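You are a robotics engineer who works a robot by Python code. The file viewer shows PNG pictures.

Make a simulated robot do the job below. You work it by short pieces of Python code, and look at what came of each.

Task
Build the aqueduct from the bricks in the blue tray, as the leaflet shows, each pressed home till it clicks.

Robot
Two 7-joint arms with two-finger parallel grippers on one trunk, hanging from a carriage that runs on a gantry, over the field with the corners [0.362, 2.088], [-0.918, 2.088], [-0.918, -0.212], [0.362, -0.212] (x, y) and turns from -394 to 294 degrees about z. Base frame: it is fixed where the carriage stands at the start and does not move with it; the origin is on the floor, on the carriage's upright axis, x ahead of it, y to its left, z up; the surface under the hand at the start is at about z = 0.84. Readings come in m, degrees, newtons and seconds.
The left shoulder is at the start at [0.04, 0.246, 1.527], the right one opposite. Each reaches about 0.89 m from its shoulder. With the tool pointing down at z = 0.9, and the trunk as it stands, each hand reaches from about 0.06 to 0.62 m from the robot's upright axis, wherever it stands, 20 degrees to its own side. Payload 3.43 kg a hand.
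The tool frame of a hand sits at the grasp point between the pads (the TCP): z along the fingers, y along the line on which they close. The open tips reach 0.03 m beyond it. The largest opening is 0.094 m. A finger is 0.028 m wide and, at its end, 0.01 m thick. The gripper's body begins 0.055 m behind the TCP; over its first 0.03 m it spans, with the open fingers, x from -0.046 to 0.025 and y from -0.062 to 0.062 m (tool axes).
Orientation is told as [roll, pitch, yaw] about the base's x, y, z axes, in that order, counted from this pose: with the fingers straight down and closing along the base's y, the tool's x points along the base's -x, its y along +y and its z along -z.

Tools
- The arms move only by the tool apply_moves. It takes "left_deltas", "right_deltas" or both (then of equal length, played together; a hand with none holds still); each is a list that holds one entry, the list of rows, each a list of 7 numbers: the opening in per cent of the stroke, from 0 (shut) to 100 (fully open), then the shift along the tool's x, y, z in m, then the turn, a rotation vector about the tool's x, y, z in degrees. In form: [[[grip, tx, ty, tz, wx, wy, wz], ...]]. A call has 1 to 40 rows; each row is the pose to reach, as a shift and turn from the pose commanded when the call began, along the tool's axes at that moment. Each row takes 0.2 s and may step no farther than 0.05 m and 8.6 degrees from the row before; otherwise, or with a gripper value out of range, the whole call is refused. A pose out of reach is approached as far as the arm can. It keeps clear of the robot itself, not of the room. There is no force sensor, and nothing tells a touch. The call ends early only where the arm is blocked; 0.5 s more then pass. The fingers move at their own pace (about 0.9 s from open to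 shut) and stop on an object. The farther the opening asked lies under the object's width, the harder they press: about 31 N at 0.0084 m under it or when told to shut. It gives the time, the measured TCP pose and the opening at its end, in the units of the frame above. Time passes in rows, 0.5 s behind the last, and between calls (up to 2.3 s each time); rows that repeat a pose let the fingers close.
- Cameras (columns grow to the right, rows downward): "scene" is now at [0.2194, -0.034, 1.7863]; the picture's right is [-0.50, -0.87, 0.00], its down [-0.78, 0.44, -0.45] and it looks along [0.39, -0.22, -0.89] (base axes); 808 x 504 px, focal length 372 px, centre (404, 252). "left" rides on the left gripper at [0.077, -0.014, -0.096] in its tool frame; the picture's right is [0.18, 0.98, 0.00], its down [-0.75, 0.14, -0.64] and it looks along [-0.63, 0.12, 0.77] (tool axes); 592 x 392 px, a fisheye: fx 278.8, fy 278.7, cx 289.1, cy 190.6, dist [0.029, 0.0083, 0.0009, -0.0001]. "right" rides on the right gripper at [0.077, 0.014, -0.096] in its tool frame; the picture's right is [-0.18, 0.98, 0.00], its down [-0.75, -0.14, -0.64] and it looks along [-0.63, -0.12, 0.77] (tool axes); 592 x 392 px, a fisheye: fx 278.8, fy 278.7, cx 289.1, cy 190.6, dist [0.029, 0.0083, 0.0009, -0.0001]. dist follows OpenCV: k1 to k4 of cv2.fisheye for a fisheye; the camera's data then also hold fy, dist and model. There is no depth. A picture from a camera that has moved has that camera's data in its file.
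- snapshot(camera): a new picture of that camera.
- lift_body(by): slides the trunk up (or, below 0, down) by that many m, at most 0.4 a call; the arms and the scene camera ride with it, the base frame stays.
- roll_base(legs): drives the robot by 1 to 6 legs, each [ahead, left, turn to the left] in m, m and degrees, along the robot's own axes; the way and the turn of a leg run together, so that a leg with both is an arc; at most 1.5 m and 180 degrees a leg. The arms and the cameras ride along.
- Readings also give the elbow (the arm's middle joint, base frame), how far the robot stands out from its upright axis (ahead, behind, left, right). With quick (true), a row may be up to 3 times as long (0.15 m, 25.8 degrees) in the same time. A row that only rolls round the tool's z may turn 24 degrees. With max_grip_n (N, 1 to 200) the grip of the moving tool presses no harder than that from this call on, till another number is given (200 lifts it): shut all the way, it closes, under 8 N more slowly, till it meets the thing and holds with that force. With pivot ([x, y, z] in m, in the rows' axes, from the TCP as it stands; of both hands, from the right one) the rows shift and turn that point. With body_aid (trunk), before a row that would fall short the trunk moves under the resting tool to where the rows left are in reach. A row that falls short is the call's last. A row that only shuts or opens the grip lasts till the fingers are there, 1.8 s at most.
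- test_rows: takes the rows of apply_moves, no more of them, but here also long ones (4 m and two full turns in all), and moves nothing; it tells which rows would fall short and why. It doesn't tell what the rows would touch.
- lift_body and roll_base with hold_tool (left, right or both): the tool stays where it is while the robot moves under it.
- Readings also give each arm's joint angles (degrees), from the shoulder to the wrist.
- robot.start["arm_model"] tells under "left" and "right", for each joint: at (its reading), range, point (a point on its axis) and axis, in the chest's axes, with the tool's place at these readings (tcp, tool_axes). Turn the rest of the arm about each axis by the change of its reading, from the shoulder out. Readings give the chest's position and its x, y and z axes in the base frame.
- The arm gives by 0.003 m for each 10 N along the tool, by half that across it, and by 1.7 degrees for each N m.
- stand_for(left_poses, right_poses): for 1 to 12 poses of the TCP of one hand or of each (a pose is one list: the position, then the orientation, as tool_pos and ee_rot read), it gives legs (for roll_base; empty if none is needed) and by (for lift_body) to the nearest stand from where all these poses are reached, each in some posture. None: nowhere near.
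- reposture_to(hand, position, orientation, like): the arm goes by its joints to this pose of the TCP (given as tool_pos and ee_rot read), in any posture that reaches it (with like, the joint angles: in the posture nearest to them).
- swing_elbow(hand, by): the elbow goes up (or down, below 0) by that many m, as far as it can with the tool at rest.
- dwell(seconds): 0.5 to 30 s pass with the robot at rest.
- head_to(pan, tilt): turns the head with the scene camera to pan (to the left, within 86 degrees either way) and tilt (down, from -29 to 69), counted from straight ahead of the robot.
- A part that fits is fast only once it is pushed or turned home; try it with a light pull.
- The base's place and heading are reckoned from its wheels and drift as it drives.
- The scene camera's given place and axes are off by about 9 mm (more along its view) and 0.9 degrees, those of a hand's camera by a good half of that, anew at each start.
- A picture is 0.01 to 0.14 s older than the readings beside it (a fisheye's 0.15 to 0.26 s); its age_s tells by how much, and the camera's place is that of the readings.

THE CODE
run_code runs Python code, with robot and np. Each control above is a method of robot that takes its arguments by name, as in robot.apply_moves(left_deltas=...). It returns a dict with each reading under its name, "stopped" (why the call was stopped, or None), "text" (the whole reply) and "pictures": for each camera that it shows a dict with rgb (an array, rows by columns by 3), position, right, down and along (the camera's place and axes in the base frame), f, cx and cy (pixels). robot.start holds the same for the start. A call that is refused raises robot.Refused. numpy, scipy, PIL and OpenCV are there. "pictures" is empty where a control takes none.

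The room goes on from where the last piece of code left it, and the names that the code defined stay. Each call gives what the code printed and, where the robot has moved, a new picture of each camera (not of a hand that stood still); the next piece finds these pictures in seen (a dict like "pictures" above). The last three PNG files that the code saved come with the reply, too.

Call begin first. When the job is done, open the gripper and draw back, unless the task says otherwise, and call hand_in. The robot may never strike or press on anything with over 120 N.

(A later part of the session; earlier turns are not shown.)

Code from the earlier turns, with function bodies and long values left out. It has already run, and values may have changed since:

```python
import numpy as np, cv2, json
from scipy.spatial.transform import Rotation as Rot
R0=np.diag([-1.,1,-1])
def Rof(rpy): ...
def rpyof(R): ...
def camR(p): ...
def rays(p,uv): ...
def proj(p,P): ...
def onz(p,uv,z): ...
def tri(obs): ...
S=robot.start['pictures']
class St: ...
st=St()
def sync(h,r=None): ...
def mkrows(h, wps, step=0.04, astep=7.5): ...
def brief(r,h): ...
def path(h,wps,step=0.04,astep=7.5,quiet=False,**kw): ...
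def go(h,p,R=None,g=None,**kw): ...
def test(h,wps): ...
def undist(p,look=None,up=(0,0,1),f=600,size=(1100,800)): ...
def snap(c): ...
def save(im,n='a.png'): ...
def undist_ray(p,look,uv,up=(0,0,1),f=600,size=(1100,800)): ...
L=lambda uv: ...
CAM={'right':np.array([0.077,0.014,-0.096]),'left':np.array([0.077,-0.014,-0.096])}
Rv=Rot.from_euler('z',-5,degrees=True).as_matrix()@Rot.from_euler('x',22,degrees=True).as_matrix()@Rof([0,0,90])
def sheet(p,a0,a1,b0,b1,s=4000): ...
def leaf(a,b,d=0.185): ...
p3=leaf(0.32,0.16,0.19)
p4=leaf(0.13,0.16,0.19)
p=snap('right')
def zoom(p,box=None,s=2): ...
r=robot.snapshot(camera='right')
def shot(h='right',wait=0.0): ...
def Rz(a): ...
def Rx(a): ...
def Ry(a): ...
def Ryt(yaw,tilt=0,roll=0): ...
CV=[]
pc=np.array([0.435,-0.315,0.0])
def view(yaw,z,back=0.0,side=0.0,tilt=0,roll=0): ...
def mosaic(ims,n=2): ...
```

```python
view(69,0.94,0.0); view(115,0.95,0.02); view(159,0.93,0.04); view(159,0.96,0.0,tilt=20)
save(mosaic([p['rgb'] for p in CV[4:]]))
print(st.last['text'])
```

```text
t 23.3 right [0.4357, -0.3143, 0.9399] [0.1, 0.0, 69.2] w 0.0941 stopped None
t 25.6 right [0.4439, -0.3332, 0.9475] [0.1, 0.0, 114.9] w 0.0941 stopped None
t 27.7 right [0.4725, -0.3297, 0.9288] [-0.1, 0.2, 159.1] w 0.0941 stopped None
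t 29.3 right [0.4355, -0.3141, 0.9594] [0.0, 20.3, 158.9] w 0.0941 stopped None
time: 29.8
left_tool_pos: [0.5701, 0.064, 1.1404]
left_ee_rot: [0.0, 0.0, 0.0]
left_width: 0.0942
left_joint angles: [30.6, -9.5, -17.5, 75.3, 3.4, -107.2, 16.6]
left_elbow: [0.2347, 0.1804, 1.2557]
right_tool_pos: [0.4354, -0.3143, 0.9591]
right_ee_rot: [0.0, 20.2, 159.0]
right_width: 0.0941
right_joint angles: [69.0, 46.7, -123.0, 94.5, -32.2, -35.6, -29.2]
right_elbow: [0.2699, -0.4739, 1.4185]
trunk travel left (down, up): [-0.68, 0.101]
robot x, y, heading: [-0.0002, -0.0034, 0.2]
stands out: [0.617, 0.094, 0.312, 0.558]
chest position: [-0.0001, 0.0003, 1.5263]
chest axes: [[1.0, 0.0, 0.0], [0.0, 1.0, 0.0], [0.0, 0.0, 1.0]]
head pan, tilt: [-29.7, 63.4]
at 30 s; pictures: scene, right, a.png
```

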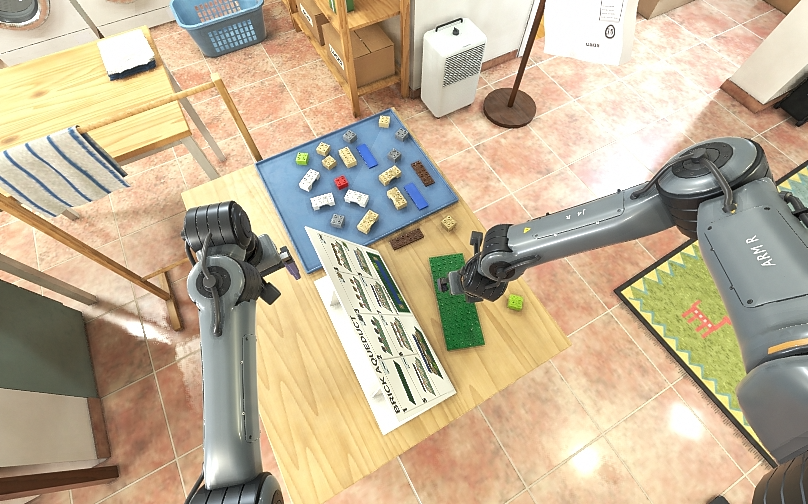

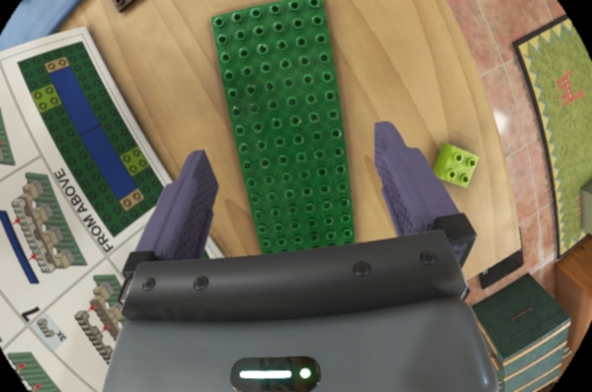

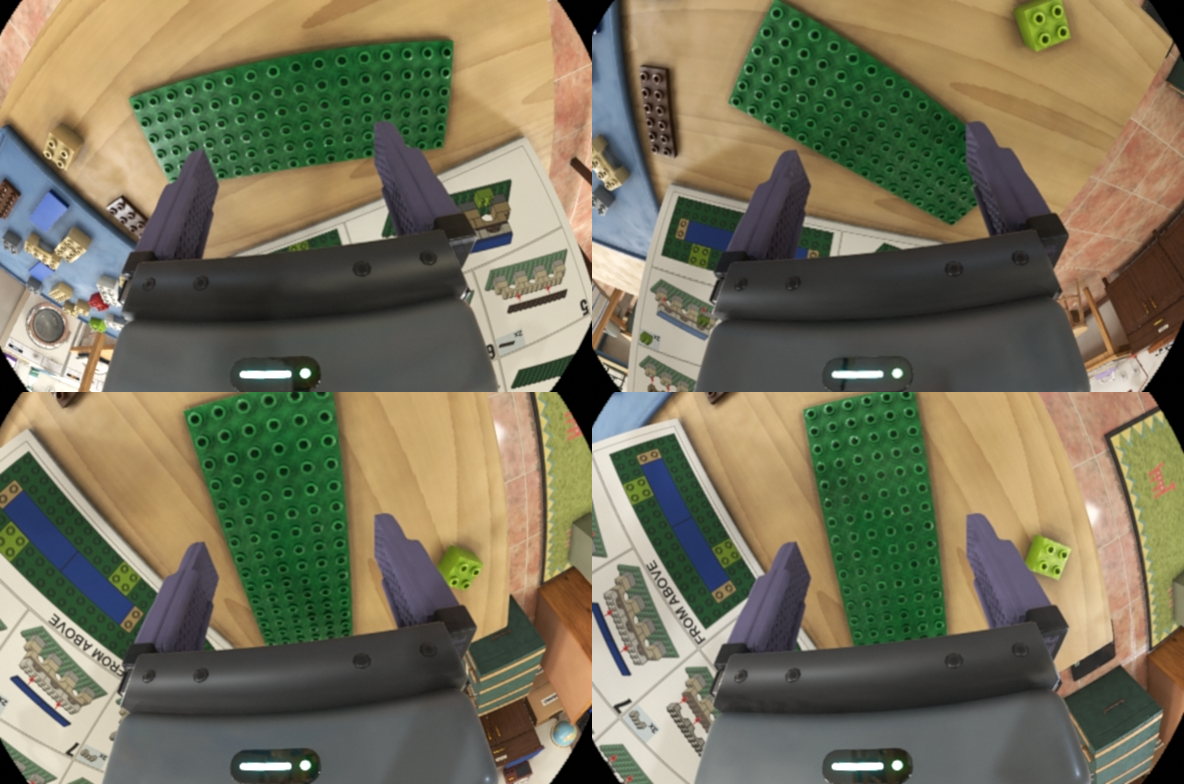

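```python
for p in CV:
    R=Rof(p['rpy']); print(R.T@(p['position']-p['tcp']), Rot.from_matrix(R.T@camR(p)).as_rotvec(degrees=True), p['age_s'], p['tcp']-p['cmd'][0])
def ortho(p,c,yaw,half,s=4000,z=None):
    # picture: right = local +x (yaw), up = local +y
    a,b=np.meshgrid(np.arange(-half[0],half[0],1/s),-np.arange(-half[1],half[1],1/s))
    R=Rz(yaw); c=np.array(c,float)
    P=c+a[...,None]*R[:,0]+b[...,None]*R[:,1]
    m=proj(p,P.reshape(-1,3)).reshape(*a.shape,2).astype(np.float32)
    return cv2.remap(p['rgb'],m[...,0],m[...,1],cv2.INTER_CUBIC)
save(mosaic([ortho(p,(0.435,-0.315,0.85),-21,(0.15,0.065),2000) for p in CV]))
```

```text
[ 0.0757  0.0135 -0.0967] [-29.0603 -34.8709  96.0804] 0.216 [ 0.     -0.0011 -0.0023]
[ 0.0758  0.0134 -0.0952] [-29.0229 -34.9765  95.8658] 0.23 [ 0.0004 -0.0004 -0.0012]
[ 0.0753  0.0138 -0.0958] [-28.8157 -34.9313  96.0283] 0.228 [ 0.0005  0.0006 -0.0013]
[ 0.0772  0.0138 -0.0953] [-29.0616 -34.908   96.1719] 0.207 [ 0.0004  0.0007 -0.0017]
[ 0.0774  0.0135 -0.0966] [-28.7978 -34.8778  95.873 ] 0.219 [0.0007 0.0007 0.    ]
[ 0.0785  0.0158 -0.0954] [-28.9434 -34.9269  95.925 ] 0.215 [ 0.0006  0.0021 -0.0012]
[ 0.0777  0.0155 -0.0962] [-28.9895 -34.8972  96.0504] 0.21 [ 0.0011  0.0008 -0.0003]
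[ 0.077   0.0164 -0.0952] [-29.0846 -35.0526  96.0085] 0.224 [ 0.0004  0.0007 -0.0009]
at 30 s; pictures: a.png
```

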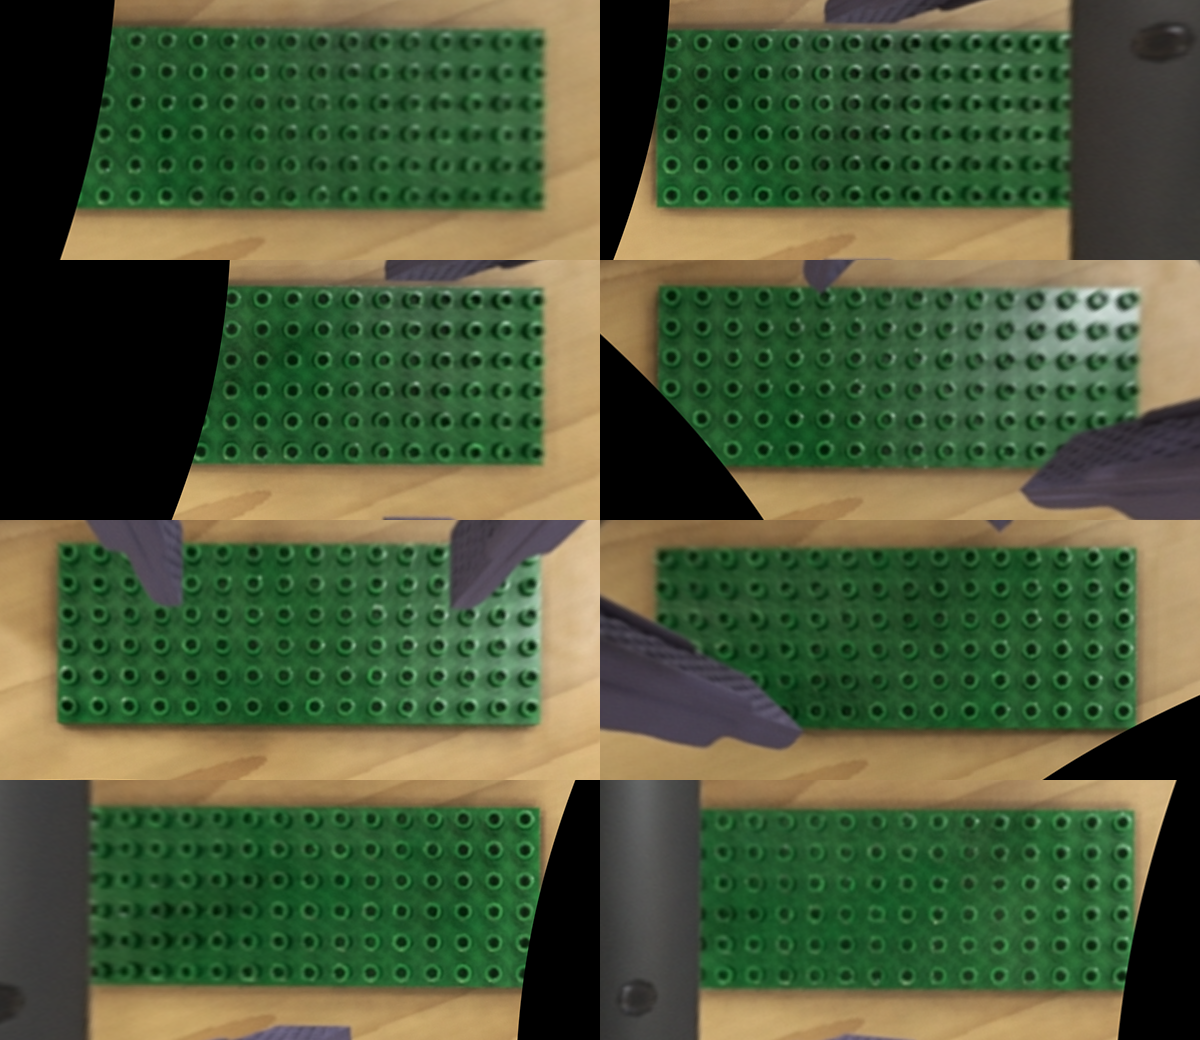

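```python
from scipy.optimize import least_squares
from scipy import ndimage as ndi
def ringT(s,rh=0.0028,ro=0.0046):
    n=int(ro*s*1.0)+1; y,x=np.mgrid[-n:n+1,-n:n+1]/s; r=np.hypot(x,y)
    hole=np.clip((rh-r)*s+0.5,0,1); ring=np.clip((ro-r)*s+0.5,0,1)-hole
    return (ring/ring.sum()-hole/hole.sum()).astype(np.float32)
def stud_resp(im,s):
    g=np.log(im.astype(np.float32).mean(2)+10)
    return cv2.filter2D(g,-1,ringT(s))
def subpix(r,y,x):
    dx=0.5*(r[y,x-1]-r[y,x+1])/(r[y,x-1]-2*r[y,x]+r[y,x+1]+1e-12); dy=0.5*(r[y-1,x]-r[y+1,x])/(r[y-1,x]-2*r[y,x]+r[y+1,x]+1e-12)
    return x+dx,y+dy
# static mask of the gripper in the right picture (open)
GM=np.ones((392,592),np.uint8)
cv2.fillPoly(GM,[np.array([(0,392),(110,330),(115,255),(160,185),(190,146),(208,146),(222,180),(212,250),(395,228),(372,165),(372,118),(395,118),(440,180),(478,215),(475,300),(592,392)],np.int32)],0)
GM[:4]=0
def det_plate(p,c,yaw,s=4000,half=(0.15,0.065),thr=0.2):
    im=ortho(p,c,yaw,half,s); r=stud_resp(im,s)
    mx=ndi.maximum_filter(r,size=int(0.010*s)); ys,xs=np.nonzero((r==mx)&(r>thr))
    out=[]
    for y,x in zip(ys,xs):
        if not(12<y<r.shape[0]-12 and 12<x<r.shape[1]-12): continue
        col=im[y-12:y+12,x-12:x+12].reshape(-1,3).mean(0)
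        if col[1]<1.25*col[0]: continue
        xx,yy=subpix(r,y,x); loc=np.array([xx/s-half[0],half[1]-yy/s,0])
        P=np.array(c)+Rz(yaw)@loc; uv=proj(p,P)[0]
        if not(8<uv[0]<584 and 8<uv[1]<384) or not GM[int(uv[1]),int(uv[0])]: continue
        d=P-p['position']; ang=np.degrees(np.arccos(-d[2]/np.linalg.norm(d)))
        out.append((loc[0],loc[1],uv[0],uv[1],ang,r[y,x]))
    return np.array(out),im
ims=[];DET=[]
for p in CV:
    d,im=det_plate(p,(0.435,-0.315,0.85),-21); im=im.copy()
    for q in d: cv2.circle(im,(int((q[0]+0.15)*4000),int((0.065-q[1])*4000)),3,(255,0,0) if q[4]<38 else (255,255,0),-1)
    ims.append(im); DET.append(d); print(len(d))
save(np.vstack([ims[1],ims[4]]))
```

```text
120
117
92
98
90
94
110
82
at 30 s; pictures: a.png
```

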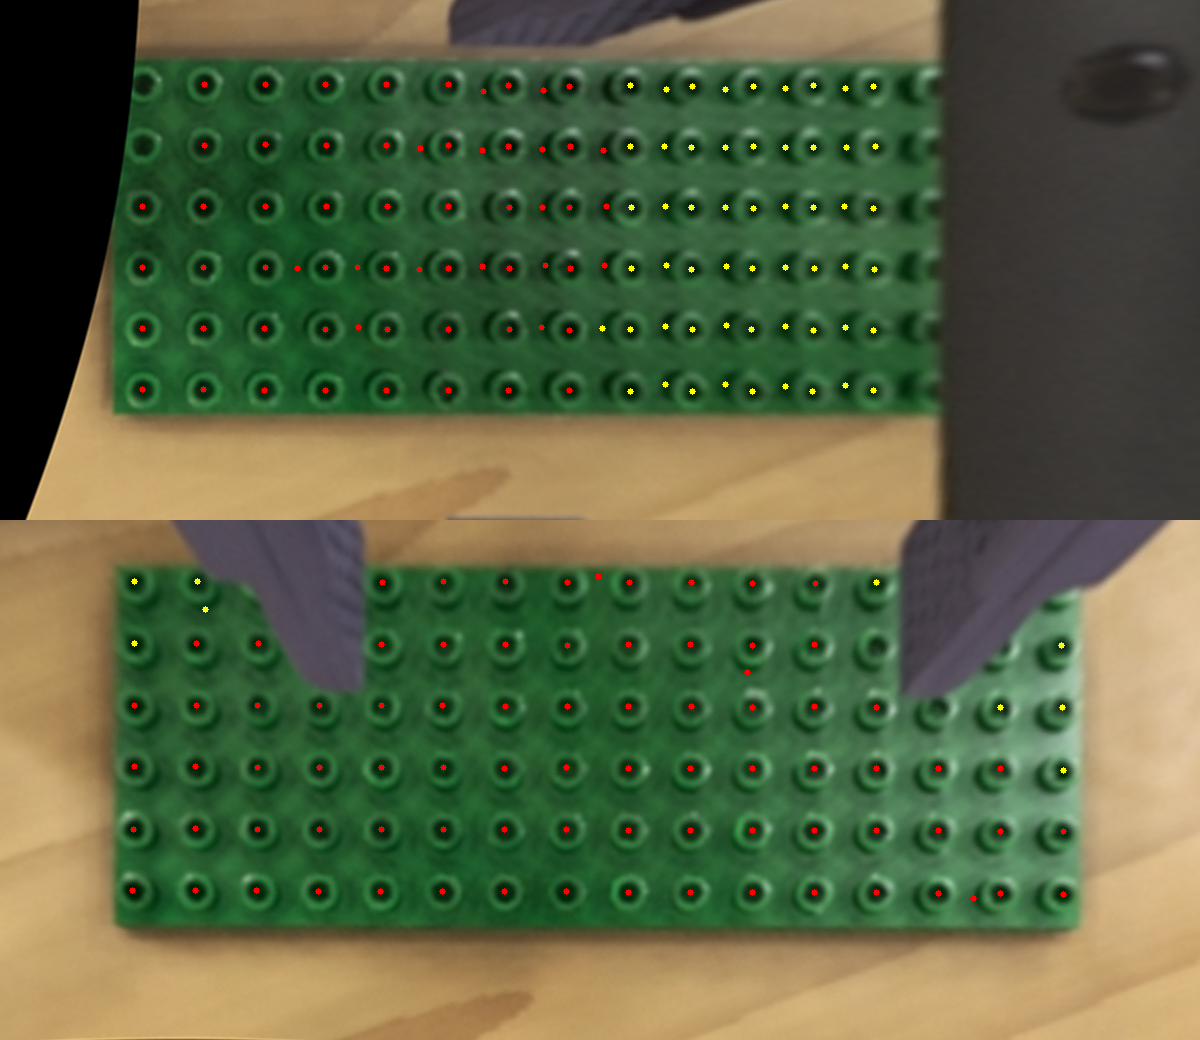

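```python
OBS=[]
for d in DET:
    best=None
    for sc_ in np.arange(0.0151,0.0158,0.0001):
      for ox in np.arange(-0.005,0.0051,0.0005):
        for oy in np.arange(0.002,0.0111,0.0005):
            i=(d[:,0]-ox)/sc_+7.5; j=(d[:,1]-oy)/sc_+2.5
            e=np.hypot(i-np.round(i),j-np.round(j)); sco=(np.exp(-(e/0.08)**2)*d[:,5]).sum()
            if best is None or sco>best[0]: best=(sco,sc_,ox,oy,i,j,e)
    _,sc_,ox,oy,i,j,e=best; k=(e<0.13)&(d[:,4]<48)&(i>-.5)&(i<15.5)&(j>-.5)&(j<5.5)
    print(round(sc_,5),round(ox,4),round(oy,4),k.sum(),np.round(i[k]).min(),np.round(i[k]).max())
    OBS.append((np.stack([np.round(i[k])-7.5,np.round(j[k])-2.5,0*i[k]],1),d[k,2:4]))
def withpose(p,pos,Rc):
    q=dict(p); q['position']=np.array(pos); q['right'],q['down'],q['along']=Rc.T; return q
def orth(M):
    u,s,vt=np.linalg.svd(M); return u@vt
RC0=Rot.from_rotvec(np.mean([Rot.from_matrix(Rof(p['rpy']).T@camR(p)).as_rotvec() for p in CV],0)).as_matrix()
def rv(v): return Rot.from_rotvec(v).as_matrix()
def toolpose(p,src):
    if src=='cam': R=orth(camR(p))@RC0.T; return p['position']-R@CAM['right'],R
    if src=='tcp': return p['tcp'],Rof(p['rpy'])
    if src=='cmd': return p['cmd']
def calres(x,src):
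    out=[]
    for p,(G,uv) in zip(CV,OBS):
        t,R=toolpose(p,src)
        q=withpose(p,t+R@(CAM['right']+x[0:3]),R@RC0@rv(x[3:6]))
        P=x[6:9]+(G*x[10])@Rz(x[9]).T
        out.append((proj(q,P)-uv).ravel())
    return np.concatenate(out)
for src in('cam','tcp','cmd'):
    s=least_squares(calres,[0,0,0,0,0,0,0.437,-0.309,0.845,-21,0.016],args=(src,),loss='soft_l1',f_scale=0.5,x_scale=[1e-3]*3+[1e-2]*3+[1e-3]*3+[0.5,1e-4])
    print(src,s.x[:3]*1000,np.degrees(s.x[3:6]),s.x[6:10],s.x[10]*1000,'rms',np.sqrt(np.mean(s.fun**2)))
# per-view PnP
def pnp(p,P,uv):
    f=lambda x:(proj(withpose(p,p['position']+x[:3],orth(camR(p))@rv(x[3:])),P)-uv).ravel()
    s=least_squares(f,np.zeros(6),loss='soft_l1',f_scale=0.3,x_scale=[1e-3]*3+[5e-3]*3)
    return withpose(p,p['position']+s.x[:3],orth(camR(p))@rv(s.x[3:])),np.sqrt(np.mean(s.fun**2))
for p,(G,uv) in zip(CV,OBS):
    q,e=pnp(p,s.x[6:9]+(G*s.x[10])@Rz(s.x[9]).T,uv); print(e,(q['position']-p['position'])*1000)
```

```text
0.0155 0.003 0.006 86 1.0 15.0
0.0152 -0.0 0.0055 69 -0.0 11.0
0.0153 0.004 0.0075 64 5.0 15.0
0.0154 0.001 0.0085 78 0.0 15.0
0.0155 -0.0005 0.0105 86 0.0 15.0
0.0154 -0.004 0.0085 84 0.0 15.0
0.0154 -0.0035 0.0075 74 3.0 15.0
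0.0154 -0.0045 0.006 82 2.0 15.0
cam [ 7.517  -1.3918 -6.5088] [ 0.0871  0.7627 -1.0461] [  0.436   -0.3084   0.8485 -19.8708] 16.034441342455825 rms 0.5765879200020664
tcp [ 7.2281 -1.5566 -8.2098] [ 0.0181  1.0266 -0.8677] [  0.4356  -0.3069   0.8512 -19.9109] 15.996044827939027 rms 0.3903229481608568
cmd [ 5.4098  0.1208 -4.2779] [ 0.1623  0.2394 -0.2949] [  0.4357  -0.3075   0.8489 -20.7595] 15.915310436294314 rms 0.5305552291681777
0.1230167144406713 [-7.2411  2.5531  5.0523]
0.09260483638523115 [-7.1712  3.3992  5.6703]
0.11283491290139958 [-7.6446  2.1621  5.4687]
0.1852834647911129 [-5.8522 -2.9614  5.3546]
0.09552524089363856 [-3.1213 -5.7716  4.0114]
0.13640984819653754 [ 3.9179 -4.5499  5.3164]
0.11521672648486128 [ 6.305  -1.2818  4.3263]
0.13716360379080833 [4.9055 1.779  7.088 ]
at 30 s; pictures: none, as the robot has not moved
```

```python
view(159,0.95,0.09); view(159,0.94,-0.04); view(130,0.97,0.0,tilt=-12,roll=15)
view(69,0.94,0.0,side=0.09); view(69,0.94,0.0,side=-0.09); view(69,0.96,0.03,tilt=-15); view(69,0.97,0.0,roll=25); view(69,0.97,0.0,roll=-25)
view(20,0.96,0.02,tilt=20); view(-21,0.95,-0.02,tilt=30); view(-21,0.93,0.10); view(-21,0.93,-0.08); view(-21,0.96,0.0,side=-0.03,roll=25); view(-21,0.90,0.0)
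save(mosaic([p['rgb'][::2,::2] for p in CV[8:]],4))
```

```text
t 30.9 right [0.5186, -0.3473, 0.9497] [0.0, -0.1, 159.2] w 0.0941 stopped None
t 32.6 right [0.4015, -0.3006, 0.9411] [-0.1, 0.1, 159.3] w 0.0941 stopped None
t 34.5 right [0.4365, -0.3149, 0.9694] [15.1, -12.2, 129.9] w 0.0941 stopped None
t 37.2 right [0.3509, -0.2812, 0.9369] [-0.1, 0.1, 68.8] w 0.0941 stopped None
t 39.1 right [0.5183, -0.3446, 0.9404] [0.1, -0.1, 69.0] w 0.0941 stopped None
t 40.7 right [0.4244, -0.342, 0.9589] [-0.1, -15.0, 68.9] w 0.0941 stopped None
t 42.5 right [0.4348, -0.315, 0.9691] [25.1, 0.0, 69.0] w 0.0941 stopped None
t 44.9 right [0.4348, -0.315, 0.9689] [-25.3, 0.0, 69.0] w 0.0941 stopped None
t 47.6 right [0.4163, -0.322, 0.9587] [0.3, 20.0, 20.3] w 0.0941 stopped None
t 49.8 right [0.4549, -0.3209, 0.9498] [-0.3, 29.8, -21.3] w 0.0941 stopped None
t 52.2 right [0.341, -0.279, 0.9278] [0.2, -0.1, -21.2] w 0.0941 stopped None
t 54.2 right [0.5082, -0.3446, 0.9292] [0.2, 0.4, -21.1] w 0.0941 stopped None
t 56.0 right [0.4228, -0.342, 0.9595] [24.8, -0.1, -21.1] w 0.0941 stopped None
t 57.8 right [0.4343, -0.3131, 0.8979] [0.1, -0.1, -21.1] w 0.0941 stopped None
at 58 s; pictures: scene, right, a.png
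```

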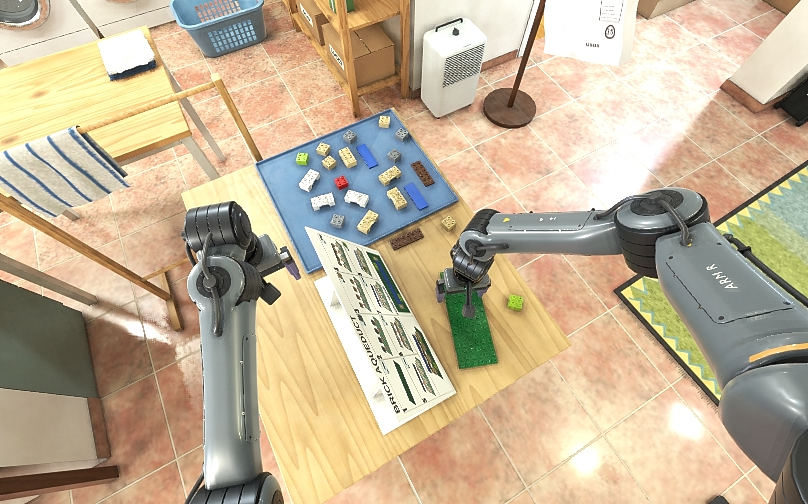

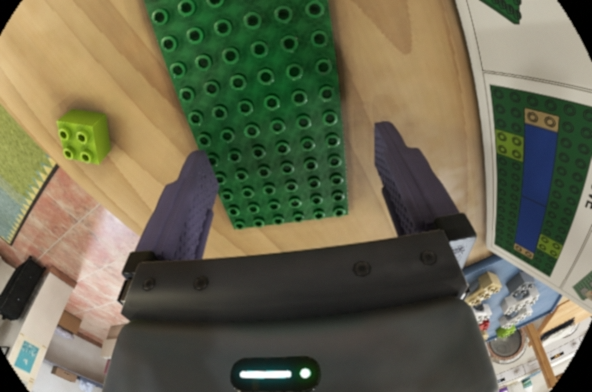

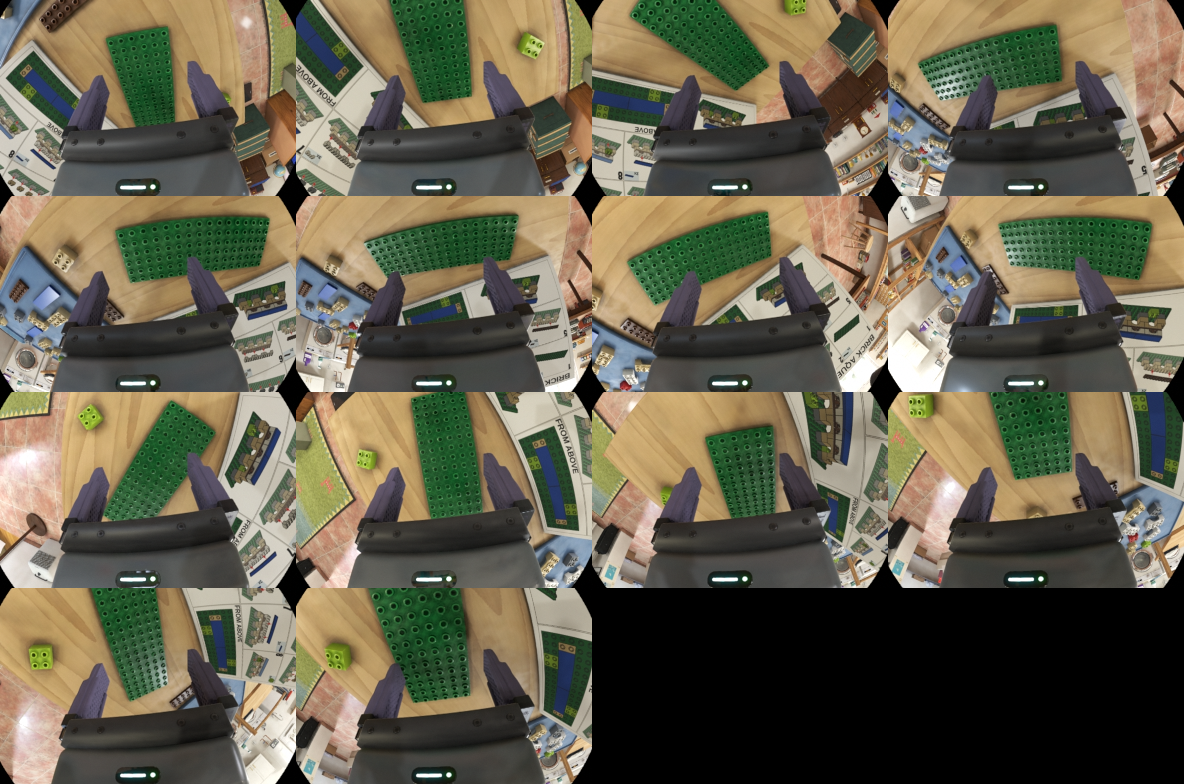

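```python
save(mosaic([ortho(p,(0.435,-0.315,0.85),-21,(0.2,0.1),750) for p in CV[7:]],4),'a.png')
sc=snap('scene')
save(np.hstack([zoom(S['scene'],(380,200,560,400),3),zoom(sc,(380,200,560,400),3)]),'b.png')
print(st.last['text'])
for p in CV[7:]: print(p['position'],p['tcp'],p['joints'],p['base'])
```

```text
time: 58.3
left_tool_pos: [0.5701, 0.064, 1.1404]
left_ee_rot: [0.0, 0.0, 0.0]
left_width: 0.0942
left_joint angles: [30.5, -9.5, -17.5, 75.2, 3.4, -107.0, 16.6]
left_elbow: [0.2365, 0.1813, 1.2552]
right_tool_pos: [0.4347, -0.3127, 0.8982]
right_ee_rot: [0.2, -0.1, -21.1]
right_width: 0.0941
right_joint angles: [54.1, 39.8, -101.6, 69.3, -47.6, -13.5, 138.3]
right_elbow: [0.2621, -0.4403, 1.3567]
trunk travel left (down, up): [-0.68, 0.101]
robot x, y, heading: [-0.0002, -0.0034, 0.2]
stands out: [0.617, 0.094, 0.312, 0.514]
chest position: [0.0001, -0.0009, 1.5266]
chest axes: [[1.0, 0.0, 0.0], [0.0, 1.0, 0.0], [0.0, 0.0, 1.0]]
head pan, tilt: [-29.7, 63.4]
[ 0.4663 -0.3437  1.075 ] [ 0.4354 -0.3143  0.9591] [69.0, 46.7, -123.0, 94.5, -32.2, -35.6, -29.2] [-0.0002, -0.0034, 0.2]
[ 0.5857 -0.3898  1.0443] [ 0.5188 -0.3475  0.9498] [69.3, 33.2, -118.4, 57.8, -47.2, 4.6, -38.3] [-0.0002, -0.0034, 0.2]
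[ 0.4672 -0.3418  1.0359] [ 0.4011 -0.3006  0.9408] [66.6, 43.6, -118.2, 86.5, -44.5, -14.2, -27.8] [-0.0002, -0.0034, 0.2]
[ 0.5063 -0.3814  1.0476] [ 0.4367 -0.3148  0.9692] [67.5, 31.4, -111.8, 60.5, -68.3, 8.3, -10.2] [-0.0002, -0.0034, 0.2]
[ 0.31   -0.3509  1.0327] [ 0.3506 -0.2812  0.9367] [52.4, 49.4, -100.5, 94.0, -50.5, -26.0, 58.6] [-0.0002, -0.0034, 0.2]
[ 0.4785 -0.4128  1.0358] [ 0.5177 -0.3458  0.9395] [59.3, 34.0, -97.2, 52.1, -55.2, -5.4, 39.1] [-0.0002, -0.0034, 0.2]
[ 0.3754 -0.4291  1.0318] [ 0.4243 -0.3422  0.9588] [52.2, 57.2, -94.5, 84.3, -40.6, -4.7, 41.5] [-0.0002, -0.0034, 0.2]
[ 0.4338 -0.3982  1.0615] [ 0.4349 -0.3146  0.969 ] [61.9, 30.7, -100.9, 48.8, -74.5, 13.9, 38.7] [-0.0002, -0.0034, 0.2]
[ 0.3582 -0.368   1.0492] [ 0.4345 -0.315   0.9686] [55.1, 52.7, -104.2, 97.5, -30.8, -45.7, 48.2] [-0.0002, -0.0034, 0.2]
[ 0.3752 -0.323   1.0747] [ 0.4162 -0.3221  0.9586] [58.2, 33.1, -94.8, 60.8, -77.5, -9.5, 98.8] [-0.0002, -0.0034, 0.2]
[ 0.4422 -0.3035  1.0696] [ 0.4547 -0.321   0.9496] [61.7, 11.3, -136.8, 18.8, -66.5, 53.3, 127.2] [-0.0002, -0.0034, 0.2]
[ 0.2744 -0.2399  1.0248] [ 0.3408 -0.279   0.9274] [53.1, 48.7, -104.3, 94.0, -47.6, -25.9, 149.4] [-0.0002, -0.0034, 0.2]
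[ 0.4421 -0.3052  1.0264] [ 0.5081 -0.3447  0.9291] [59.6, 34.1, -101.4, 53.4, -52.3, -3.7, 131.7] [-0.0002, -0.0034, 0.2]
[ 0.3411 -0.3425  1.0511] [ 0.4225 -0.3421  0.9592] [50.6, 59.9, -96.1, 83.3, -31.4, 5.2, 128.8] [-0.0002, -0.0034, 0.2]
[ 0.3686 -0.2752  0.9951] [ 0.4347 -0.3127  0.8982] [54.1, 39.8, -101.6, 69.3, -47.6, -13.5, 138.3] [-0.0002, -0.0034, 0.2]
at 58 s; pictures: a.png, b.png
```

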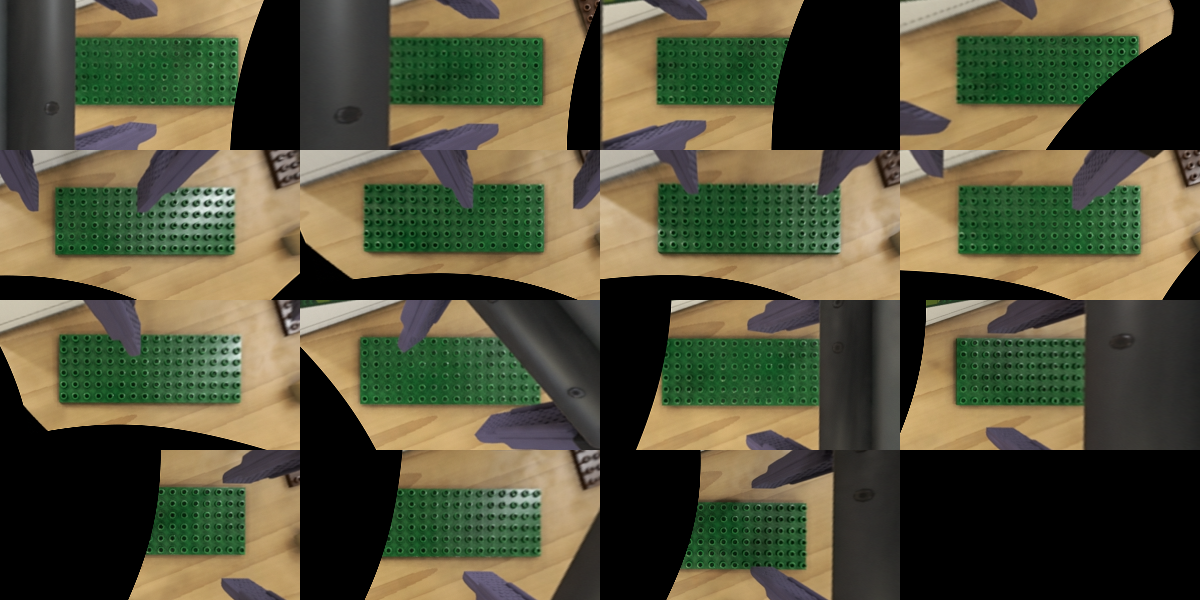

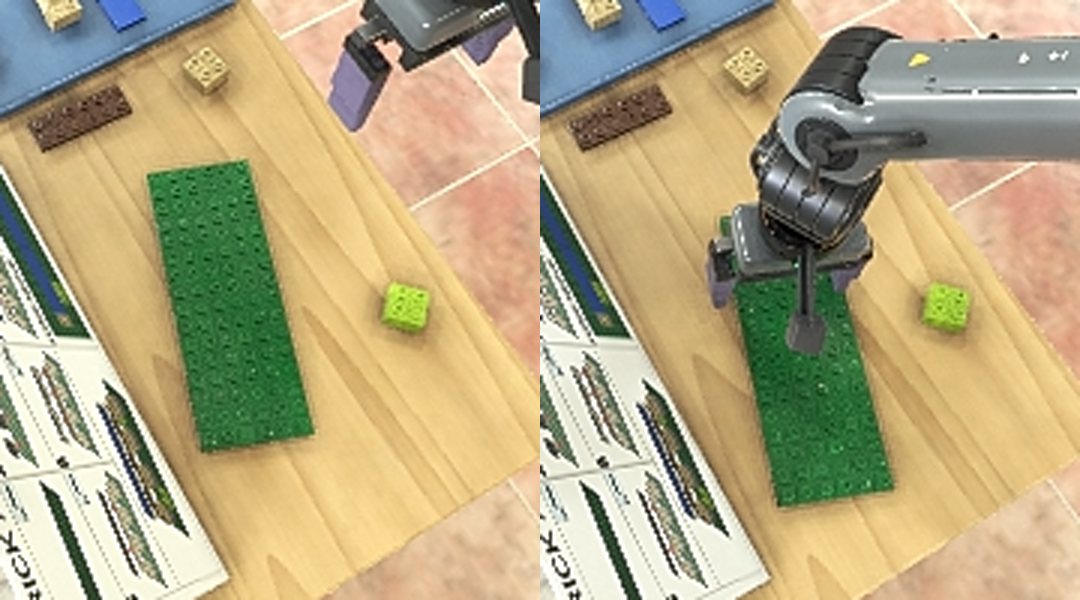

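```python
GRID=np.array([(i-7.5,j-2.5,0) for i in range(16) for j in range(6)])
def assoc(d,pitch,ox0=0,oy0=0,rng=0.0065,amax=48):
    best=None
    for sc_ in pitch:
      for ox in ox0+np.arange(-rng,rng+1e-6,0.0005):
        for oy in oy0+np.arange(-rng,rng+1e-6,0.0005):
            i=(d[:,0]-ox)/sc_+7.5; j=(d[:,1]-oy)/sc_+2.5
            e=np.hypot(i-np.round(i),j-np.round(j)); sco=(np.exp(-(e/0.08)**2)*d[:,5]).sum()
            if best is None or sco>best[0]: best=(sco,sc_,ox,oy,i,j,e)
    _,sc_,ox,oy,i,j,e=best; k=(e<0.13)&(d[:,4]<amax)&(i>-.5)&(i<15.5)&(j>-.5)&(j<5.5)
    return (np.stack([np.round(i[k])-7.5,np.round(j[k])-2.5,0*i[k]],1),d[k,2:4]),(sc_,ox,oy,k.sum())
X=np.array([0.0054,0,-0.0043,*np.radians([0.16,0.24,-0.3])])
def cal(p,src='tcp'):
    t,R=toolpose(p,src); return withpose(p,t+R@(CAM['right']+X[0:3]),R@RC0@rv(X[3:6]))
CVall=list(CV); CV=CVall[:21]; OBS=[]
for p in CV:
    d,im=det_plate(cal(p),(0.4357,-0.3075,0.849),-21)
    o,info=assoc(d,[0.0158,0.0159,0.016,0.0161],rng=0.004); OBS.append(o); print(np.array(info),end=';')
print()
for src in('cam','tcp','cmd'):
    s=least_squares(calres,[0,0,0,0,0,0,0.437,-0.309,0.845,-21,0.016],args=(src,),loss='soft_l1',f_scale=1.0,x_scale=[1e-3]*3+[1e-2]*3+[1e-3]*3+[0.5,1e-4])
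    print(src,s.x[:3]*1000,np.degrees(s.x[3:6]),s.x[6:10],s.x[10]*1000,'rms',np.sqrt(np.mean(s.fun**2)))
```

```text
[ 0.0158 -0.0005 -0.0005 86.    ];[ 0.0158 -0.001  -0.0005 69.    ];[ 0.0158  0.      0.001  64.    ];[ 0.0158  0.0005 -0.0005 79.    ];[ 0.0159  0.0005  0.0005 86.    ];[ 0.0159  0.      0.0015 84.    ];[ 0.0158  0.0005  0.002  75.    ];[ 0.0159  0.0005  0.001  82.    ];[ 0.0159  0.0005  0.0005 66.    ];[ 0.0158  0.0005  0.     64.    ];[ 0.0158  0.0005  0.     80.    ];[ 0.0158 -0.002   0.001  71.    ];[ 0.0158  0.001   0.0005 87.    ];[ 0.0159  0.0015  0.001  88.    ];[ 0.0159 -0.0005  0.0005 89.    ];[ 0.0159  0.001  -0.0005 87.    ];[ 0.0158 -0.0005 -0.002  78.    ];[ 0.0159 -0.0005  0.0005 74.    ];[ 0.0158 -0.0015 -0.0005 54.    ];[ 0.0158  0.002  -0.001  46.    ];[ 0.0159 -0.0005  0.0005 74.    ];
cam [ 8.2124 -0.4137 -6.6294] [-0.0905  0.5259 -0.6005] [  0.436   -0.3086   0.8486 -20.3954] 16.06866284537006 rms 0.7459198307627092
tcp [ 7.5014  0.3105 -6.1019] [-0.2121  0.364  -0.2415] [  0.4358  -0.3072   0.8497 -20.7305] 15.992069923575322 rms 0.6941610778032281
cmd [ 7.6737 -1.7128 -7.6865] [ 0.0317  0.764  -0.1241] [  0.4357  -0.3077   0.8508 -20.6281] 16.082002923794015 rms 0.8632483192302535
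at 58 s; pictures: none, as the robot has not moved
```

```python
PP=[]
for p,(G,uv) in zip(CV,OBS):
    q,e=pnp(cal(p),np.array([0.4358,-0.3072,0.8497])+(G*0.016)@Rz(-20.7).T,uv)
    R=Rz(-20.7); PP.append((R.T@(q['position']-[0.4358,-0.3072,0.8497]),R.T@camR(q)))
def heres(x,src,raw=False):
    out=[]
    Rp=Rz(x[9])@rv([x[10],x[11],0])
    for p,(c,Rc) in zip(CV,PP):
        t,R=toolpose(p,src)
        Rt=Rp@Rc@(RC0@rv(x[3:6])).T; tt=x[6:9]+Rp@c-Rt@(CAM['right']+x[:3])
        out.append(np.r_[(tt-t)*1000,Rot.from_matrix(Rt@R.T).as_rotvec(degrees=True)])
    out=np.array(out)
    return out if raw else np.r_[(out/[.5,.5,.5,.15,.15,.15]).ravel(),x[10:12]/0.002]
HE={}
for src in('cam','tcp','cmd'):
    s=least_squares(heres,[0,0,0,0,0,0,0.437,-0.309,0.845,-21,0,0],args=(src,),x_scale=[1e-3]*3+[1e-2]*3+[1e-3]*3+[0.5,1e-2,1e-2])
    sd=np.sqrt(np.diag(np.linalg.inv(s.jac.T@s.jac))); HE[src]=s.x
    print(src,s.x[:3]*1000,np.degrees(s.x[3:6]),s.x[6:10],np.degrees(s.x[10:]),'std',heres(s.x,src,True).std(0))
print(sd)
print(np.round(np.hstack([heres(HE['tcp'],'tcp',True),heres(HE['cmd'],'cmd',True)]),2))
```

```text
cam [ 7.7978 -1.0046 -6.3286] [-0.0491  0.6078 -0.4196] [  0.436   -0.3087   0.8492 -20.5093] [ 0.0616 -0.0068] std [0.5011 0.7548 0.5455 0.0889 0.0767 0.0691]
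tcp [ 7.2189 -0.5399 -6.5862] [-0.0654  0.5515 -0.2984] [  0.4359  -0.3073   0.8497 -20.6238] [ 0.0616 -0.0137] std [0.4817 0.6713 0.5974 0.1162 0.0947 0.0732]
cmd [ 7.5433 -0.9524 -7.2798] [-0.0474  0.6254 -0.3817] [  0.4356  -0.3078   0.8514 -20.5114] [0.0783 0.0269] std [0.842  0.5947 0.644  0.1728 0.1065 0.0989]
[0.0001 0.0002 0.0005 0.0006 0.0011 0.0014 0.0001 0.0001 0.0005 0.095  0.0006 0.0006]
[[-0.03 -0.05  0.94  0.2   0.05  0.03  0.2  -1.7  -0.28 -0.01  0.05  0.03]
 [ 0.16  0.39  0.16 -0.06 -0.08  0.06  0.7  -0.63  0.05 -0.13 -0.02  0.06]
 [ 0.2  -0.67  0.18 -0.06  0.19  0.01  0.92 -0.57 -0.08 -0.11  0.03  0.02]
 [-0.02  0.13 -0.03  0.1   0.01 -0.04  0.44  0.47 -0.67 -0.05 -0.06 -0.03]
 [-0.51 -0.03 -0.29 -0.1  -0.22  0.1  -0.09  0.44  0.78  0.01 -0.02 -0.1 ]
 [-0.07 -0.95 -0.16 -0.06 -0.07  0.    0.08  0.76 -0.31 -0.1   0.15  0.  ]
 [-0.02 -1.02 -0.21 -0.02  0.1   0.08  0.49 -0.83  0.52  0.04 -0.08  0.08]
 [ 0.06  0.23 -0.36 -0.1   0.03  0.05  0.13  0.1  -0.27 -0.09 -0.12  0.06]
 [ 0.45  0.56 -0.68  0.02  0.05  0.   -0.28 -0.26  0.12 -0.03  0.13  0.2 ]
 [-0.76  0.94 -0.35 -0.25  0.05 -0.13  2.08  0.2   1.54 -0.12  0.06  0.17]
 [-0.38  0.06  0.89  0.01  0.   -0.1   0.56 -0.3   1.32  0.03  0.18 -0.08]
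 [ 0.46 -1.4   1.29 -0.12 -0.05 -0.1  -0.26 -0.25 -0.89 -0.08 -0.03 -0.1 ]
 [ 0.37 -0.37  0.37  0.03 -0.13 -0.07 -1.17  1.02  0.87  0.08 -0.11 -0.06]
 [-0.9  -0.3  -0.25  0.16 -0.09  0.02 -1.01  0.39 -0.29  0.18 -0.13 -0.11]
 [-0.15  0.33 -1.   -0.12 -0.15 -0.16 -0.77  0.57 -0.78 -0.09 -0.02 -0.06]
 [ 1.12  0.45 -0.07  0.01  0.1  -0.05  0.63  0.09 -0.45  0.03 -0.08 -0.03]
 [ 0.51  1.06 -0.03 -0.12  0.03  0.04  0.34  0.38 -0.43  0.14  0.13  0.25]
 [-0.4  -0.68 -0.55  0.1  -0.1   0.12  0.51  0.13  0.02 -0.25 -0.15 -0.01]
 [-0.45  0.47  1.02 -0.12  0.02  0.02 -1.16 -0.06 -0.45  0.25  0.12 -0.08]
 [-0.31  1.12 -0.02  0.22 -0.06  0.03 -1.64 -0.28  0.09  0.53  0.17 -0.07]
 [ 0.68 -0.27 -0.84  0.05 -0.07  0.03 -0.7   0.32 -0.42 -0.29  0.14 -0.07]]
at 58 s; pictures: none, as the robot has not moved
```

```python
X=np.array([0.0074,-0.0008,-0.0067,*np.radians([-0.06,0.58,-0.35])])
go('right',(0.435,-0.34,1.05),Ryt(-21))
robot.head_to(pan=35,tilt=50); a=snap('scene')
robot.head_to(pan=0,tilt=45); b=snap('scene')
st.last=robot.head_to(pan=-29.7,tilt=63.4)
save(np.vstack([a['rgb'],b['rgb']]))
print(onz(S['scene'],[(180,330),(258,160),(183,190)],0.0),onz(S['scene'],[(183,190),(300,500)],0.84))
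print(tri([(S['scene'],(215,78)),(b,(404,252))]))
```

```text
t 59.6 right [0.4353, -0.3411, 1.0493] [0.2, -0.1, -21.1] w 0.0941 stopped None
[[ 1.1693  0.6761  0.    ]
 [ 1.9886 -0.015  -0.    ]
 [ 1.9922  0.4433  0.    ]] [[1.1586 0.2189 0.84  ]
 [0.2282 0.2162 0.84  ]]
[ 0.4027 -0.016   1.6606]
at 64 s; pictures: scene, right, a.png
```

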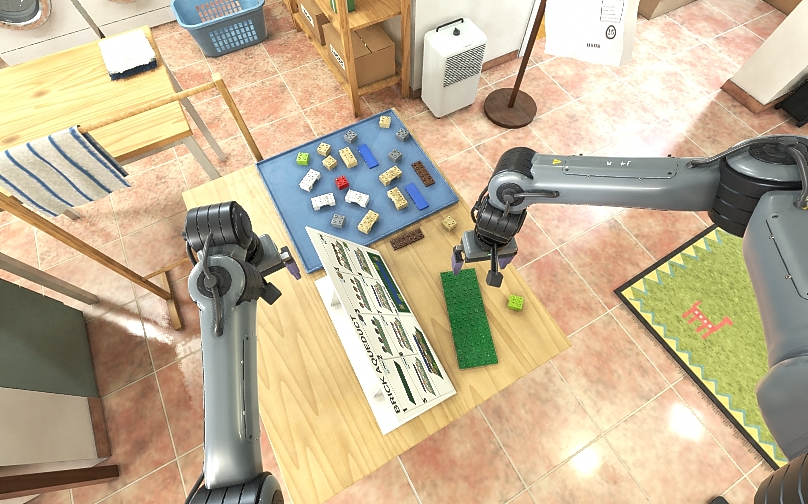

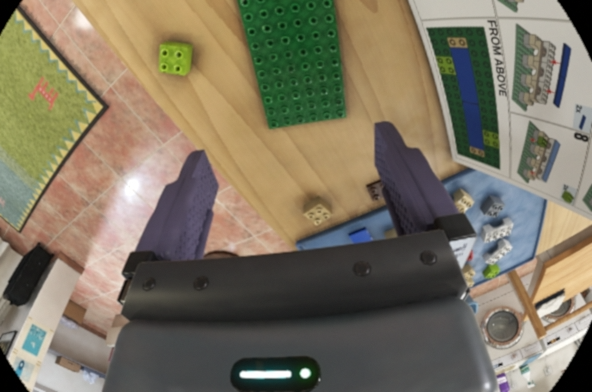

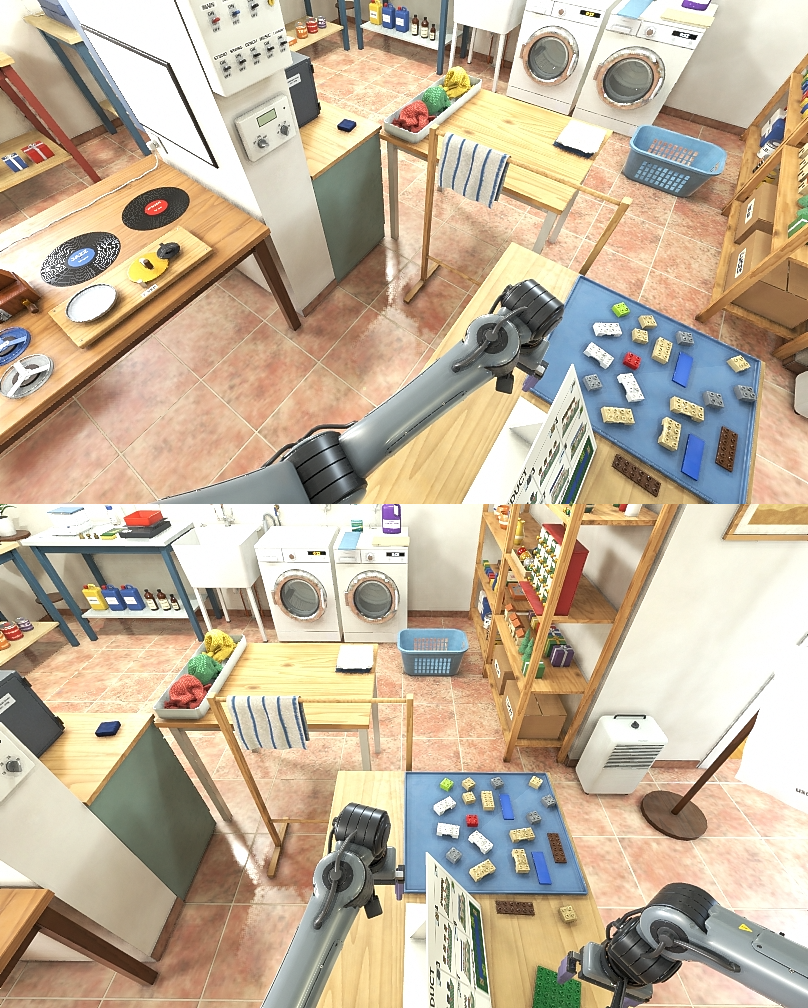

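```python
test('left',[((0.45,0.25,1.2),Ryt(-40),100),((0.36,0.33,1.2),Ryt(-130,-50),100)])
path('left',[((0.45,0.25,1.2),Ryt(-40),100),((0.36,0.33,1.2),Ryt(-130,-50),100)])
print(st.last['text'])
```

```text
left hand would fall short: row 1, 2, 3, 4, 5, 6, 7, 8, 9 (row 1: the arm would meet the robot's body; short by 0.036 m and 6.0 degrees; another posture of the arm reaches the last pose; with body_aid the robot looks for a place from which the rows are in reach)
t 65.7 left [0.5475, 0.0954, 1.1518] [0.2, -0.2, -7.3] w 0.0942 stopped None
time: 65.7
left_tool_pos: [0.5475, 0.0954, 1.1518]
left_ee_rot: [0.2, -0.2, -7.3]
left_width: 0.0942
left_joint angles: [26.6, -14.4, -0.6, 82.1, -34.2, -113.0, 31.8]
left_elbow: [0.2167, 0.1605, 1.2474]
left hand out of reach, approached as far as the arm can: row 2 (row 2: the arm would meet the robot's body; short by 0.034 m and 6.0 degrees)
right_tool_pos: [0.4352, -0.3409, 1.0489]
right_ee_rot: [0.2, -0.1, -21.1]
right_width: 0.0941
right_joint angles: [67.2, 55.4, -97.0, 94.0, -64.7, -14.4, 147.2]
right_elbow: [0.2361, -0.5101, 1.4405]
left joints allow a turn about the tool's z of: [0.0, -190.0]
trunk travel left (down, up): [-0.68, 0.101]
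robot x, y, heading: [-0.0002, -0.0034, 0.2]
stands out: [0.602, 0.094, 0.316, 0.581]
chest position: [0.0011, 0.0005, 1.5265]
chest axes: [[1.0, 0.0, -0.0001], [0.0, 1.0, 0.0001], [0.0001, -0.0001, 1.0]]
head pan, tilt: [-29.6, 63.4]
at 66 s; pictures: scene, left
```

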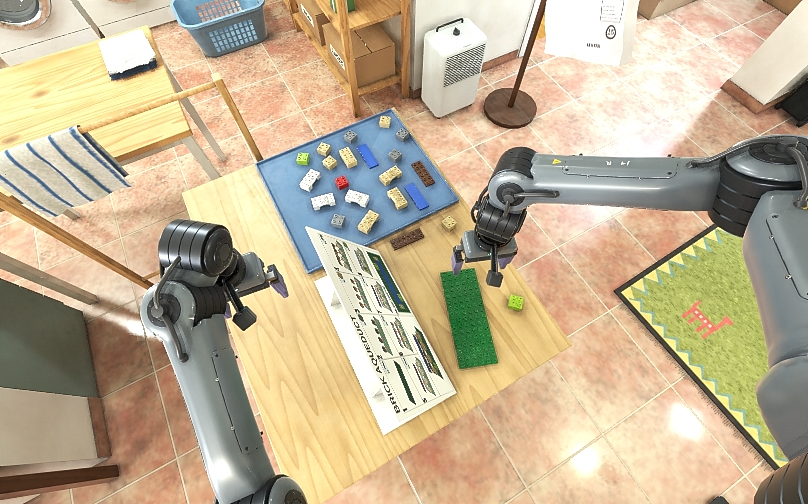

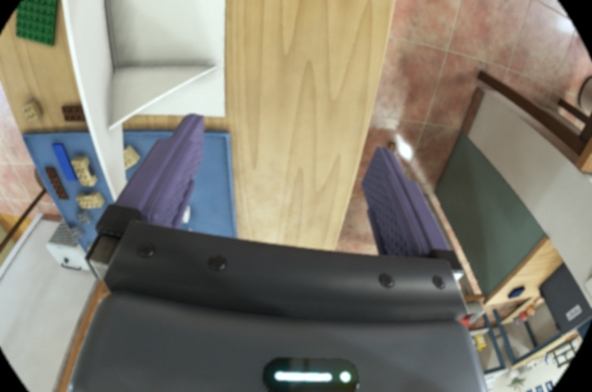

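```python
sync('left')
class Short(Exception): pass
def ok(h,wps,show=True):
    rows,p,R=mkrows(h,wps,0.06,12)
    r=robot.test_rows(**{h+'_deltas':[rows]}); good='every row is in reach' in r['text']
    if not good and show: print(r['text'])
    return good
def path(h,wps,step=0.04,astep=7.5,quiet=False,check=True,**kw):
    rows,p,R=mkrows(h,wps,step,astep)
    assert len(rows)<=40,len(rows)
    if check:
        t=robot.test_rows(**{h+'_deltas':[rows]})
        if 'every row is in reach' not in t['text']: raise Short('not moved: '+t['text'])
    r=robot.apply_moves(**{h+'_deltas':[rows]},**kw)
    st.last=r; st.cmd[h]=[p,R]; st.grip[h]=wps[-1][2]
    if not quiet: brief(r,h)
    if r['stopped'] or 'out of reach' in r['text']:
        print(r['text']); sync(h,r); raise Short('stopped/short')
    return r
print(ok('left',[((0.52,0.30,1.16),Ryt(0),100)]))
print(ok('left',[((0.52,0.30,1.16),Ryt(0),100),((0.40,0.42,1.2),Ryt(0),100)]))
```

```text
left hand would fall short: row 1, 2, 3, 4 (row 1: the arm would meet the robot's body; short by 0.053 m and 2.0 degrees; another posture of the arm reaches the last pose; with body_aid the robot looks for a place from which the rows are in reach)
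False
left hand would fall short: row 1, 2, 3, 4, 5, 6, 7 (row 1: the arm would meet the robot's body; short by 0.053 m and 2.0 degrees; another posture of the arm reaches the last pose; with body_aid the robot looks for a place from which the rows are in reach)
False
at 66 s; pictures: scene
```

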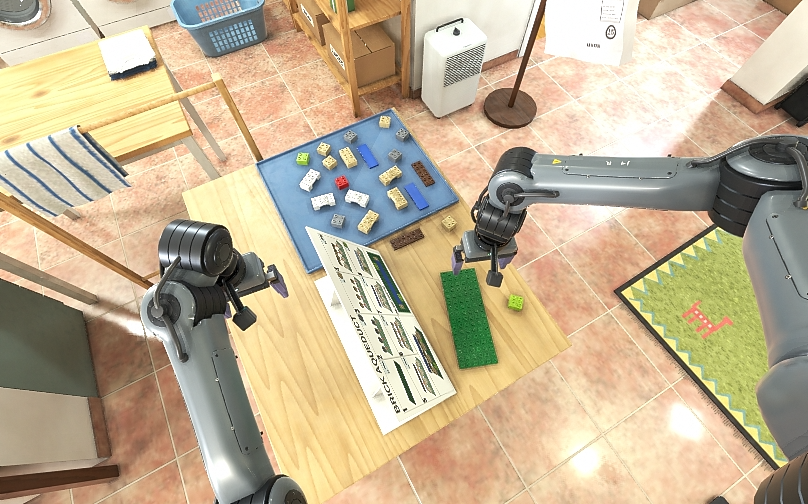

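```python
def lift(by):
    r=robot.lift_body(by=by); st.last=r
    for h in('left','right'): st.cmd[h][0]=st.cmd[h][0]+np.array([0,0,by])
    if r['stopped']: print(r['text'])
    return r
lift(0.09)
r=robot.reposture_to(hand='left',position=[0.40,0.40,1.25],orientation=[0,0,0],like=[75,66,-89,98,-70,-8,120]); st.last=r; sync('left'); print(r['text'])
```

```text
time: 71.3
left_tool_pos: [0.3993, 0.3998, 1.2493]
left_ee_rot: [0.1, 0.1, 0.0]
left_width: 0.0942
left_joint angles: [68.6, 71.3, -83.0, 108.5, -79.5, -10.7, 125.8]
left_elbow: [0.1695, 0.5583, 1.573]
right_tool_pos: [0.4364, -0.342, 1.1398]
right_ee_rot: [0.2, -0.1, -21.1]
right_width: 0.0941
right_joint angles: [67.0, 55.2, -97.1, 93.5, -64.3, -14.5, 147.0]
right_elbow: [0.2436, -0.5059, 1.5335]
trunk travel left (down, up): [-0.77, 0.011]
robot x, y, heading: [-0.0002, -0.0034, 0.2]
stands out: [0.506, 0.094, 0.629, 0.58]
chest position: [0.0001, -0.0, 1.6204]
chest axes: [[1.0, 0.0, 0.0], [0.0, 1.0, 0.0], [0.0, 0.0, 1.0]]
head pan, tilt: [-29.6, 63.4]
at 71 s; pictures: scene, right, left
```

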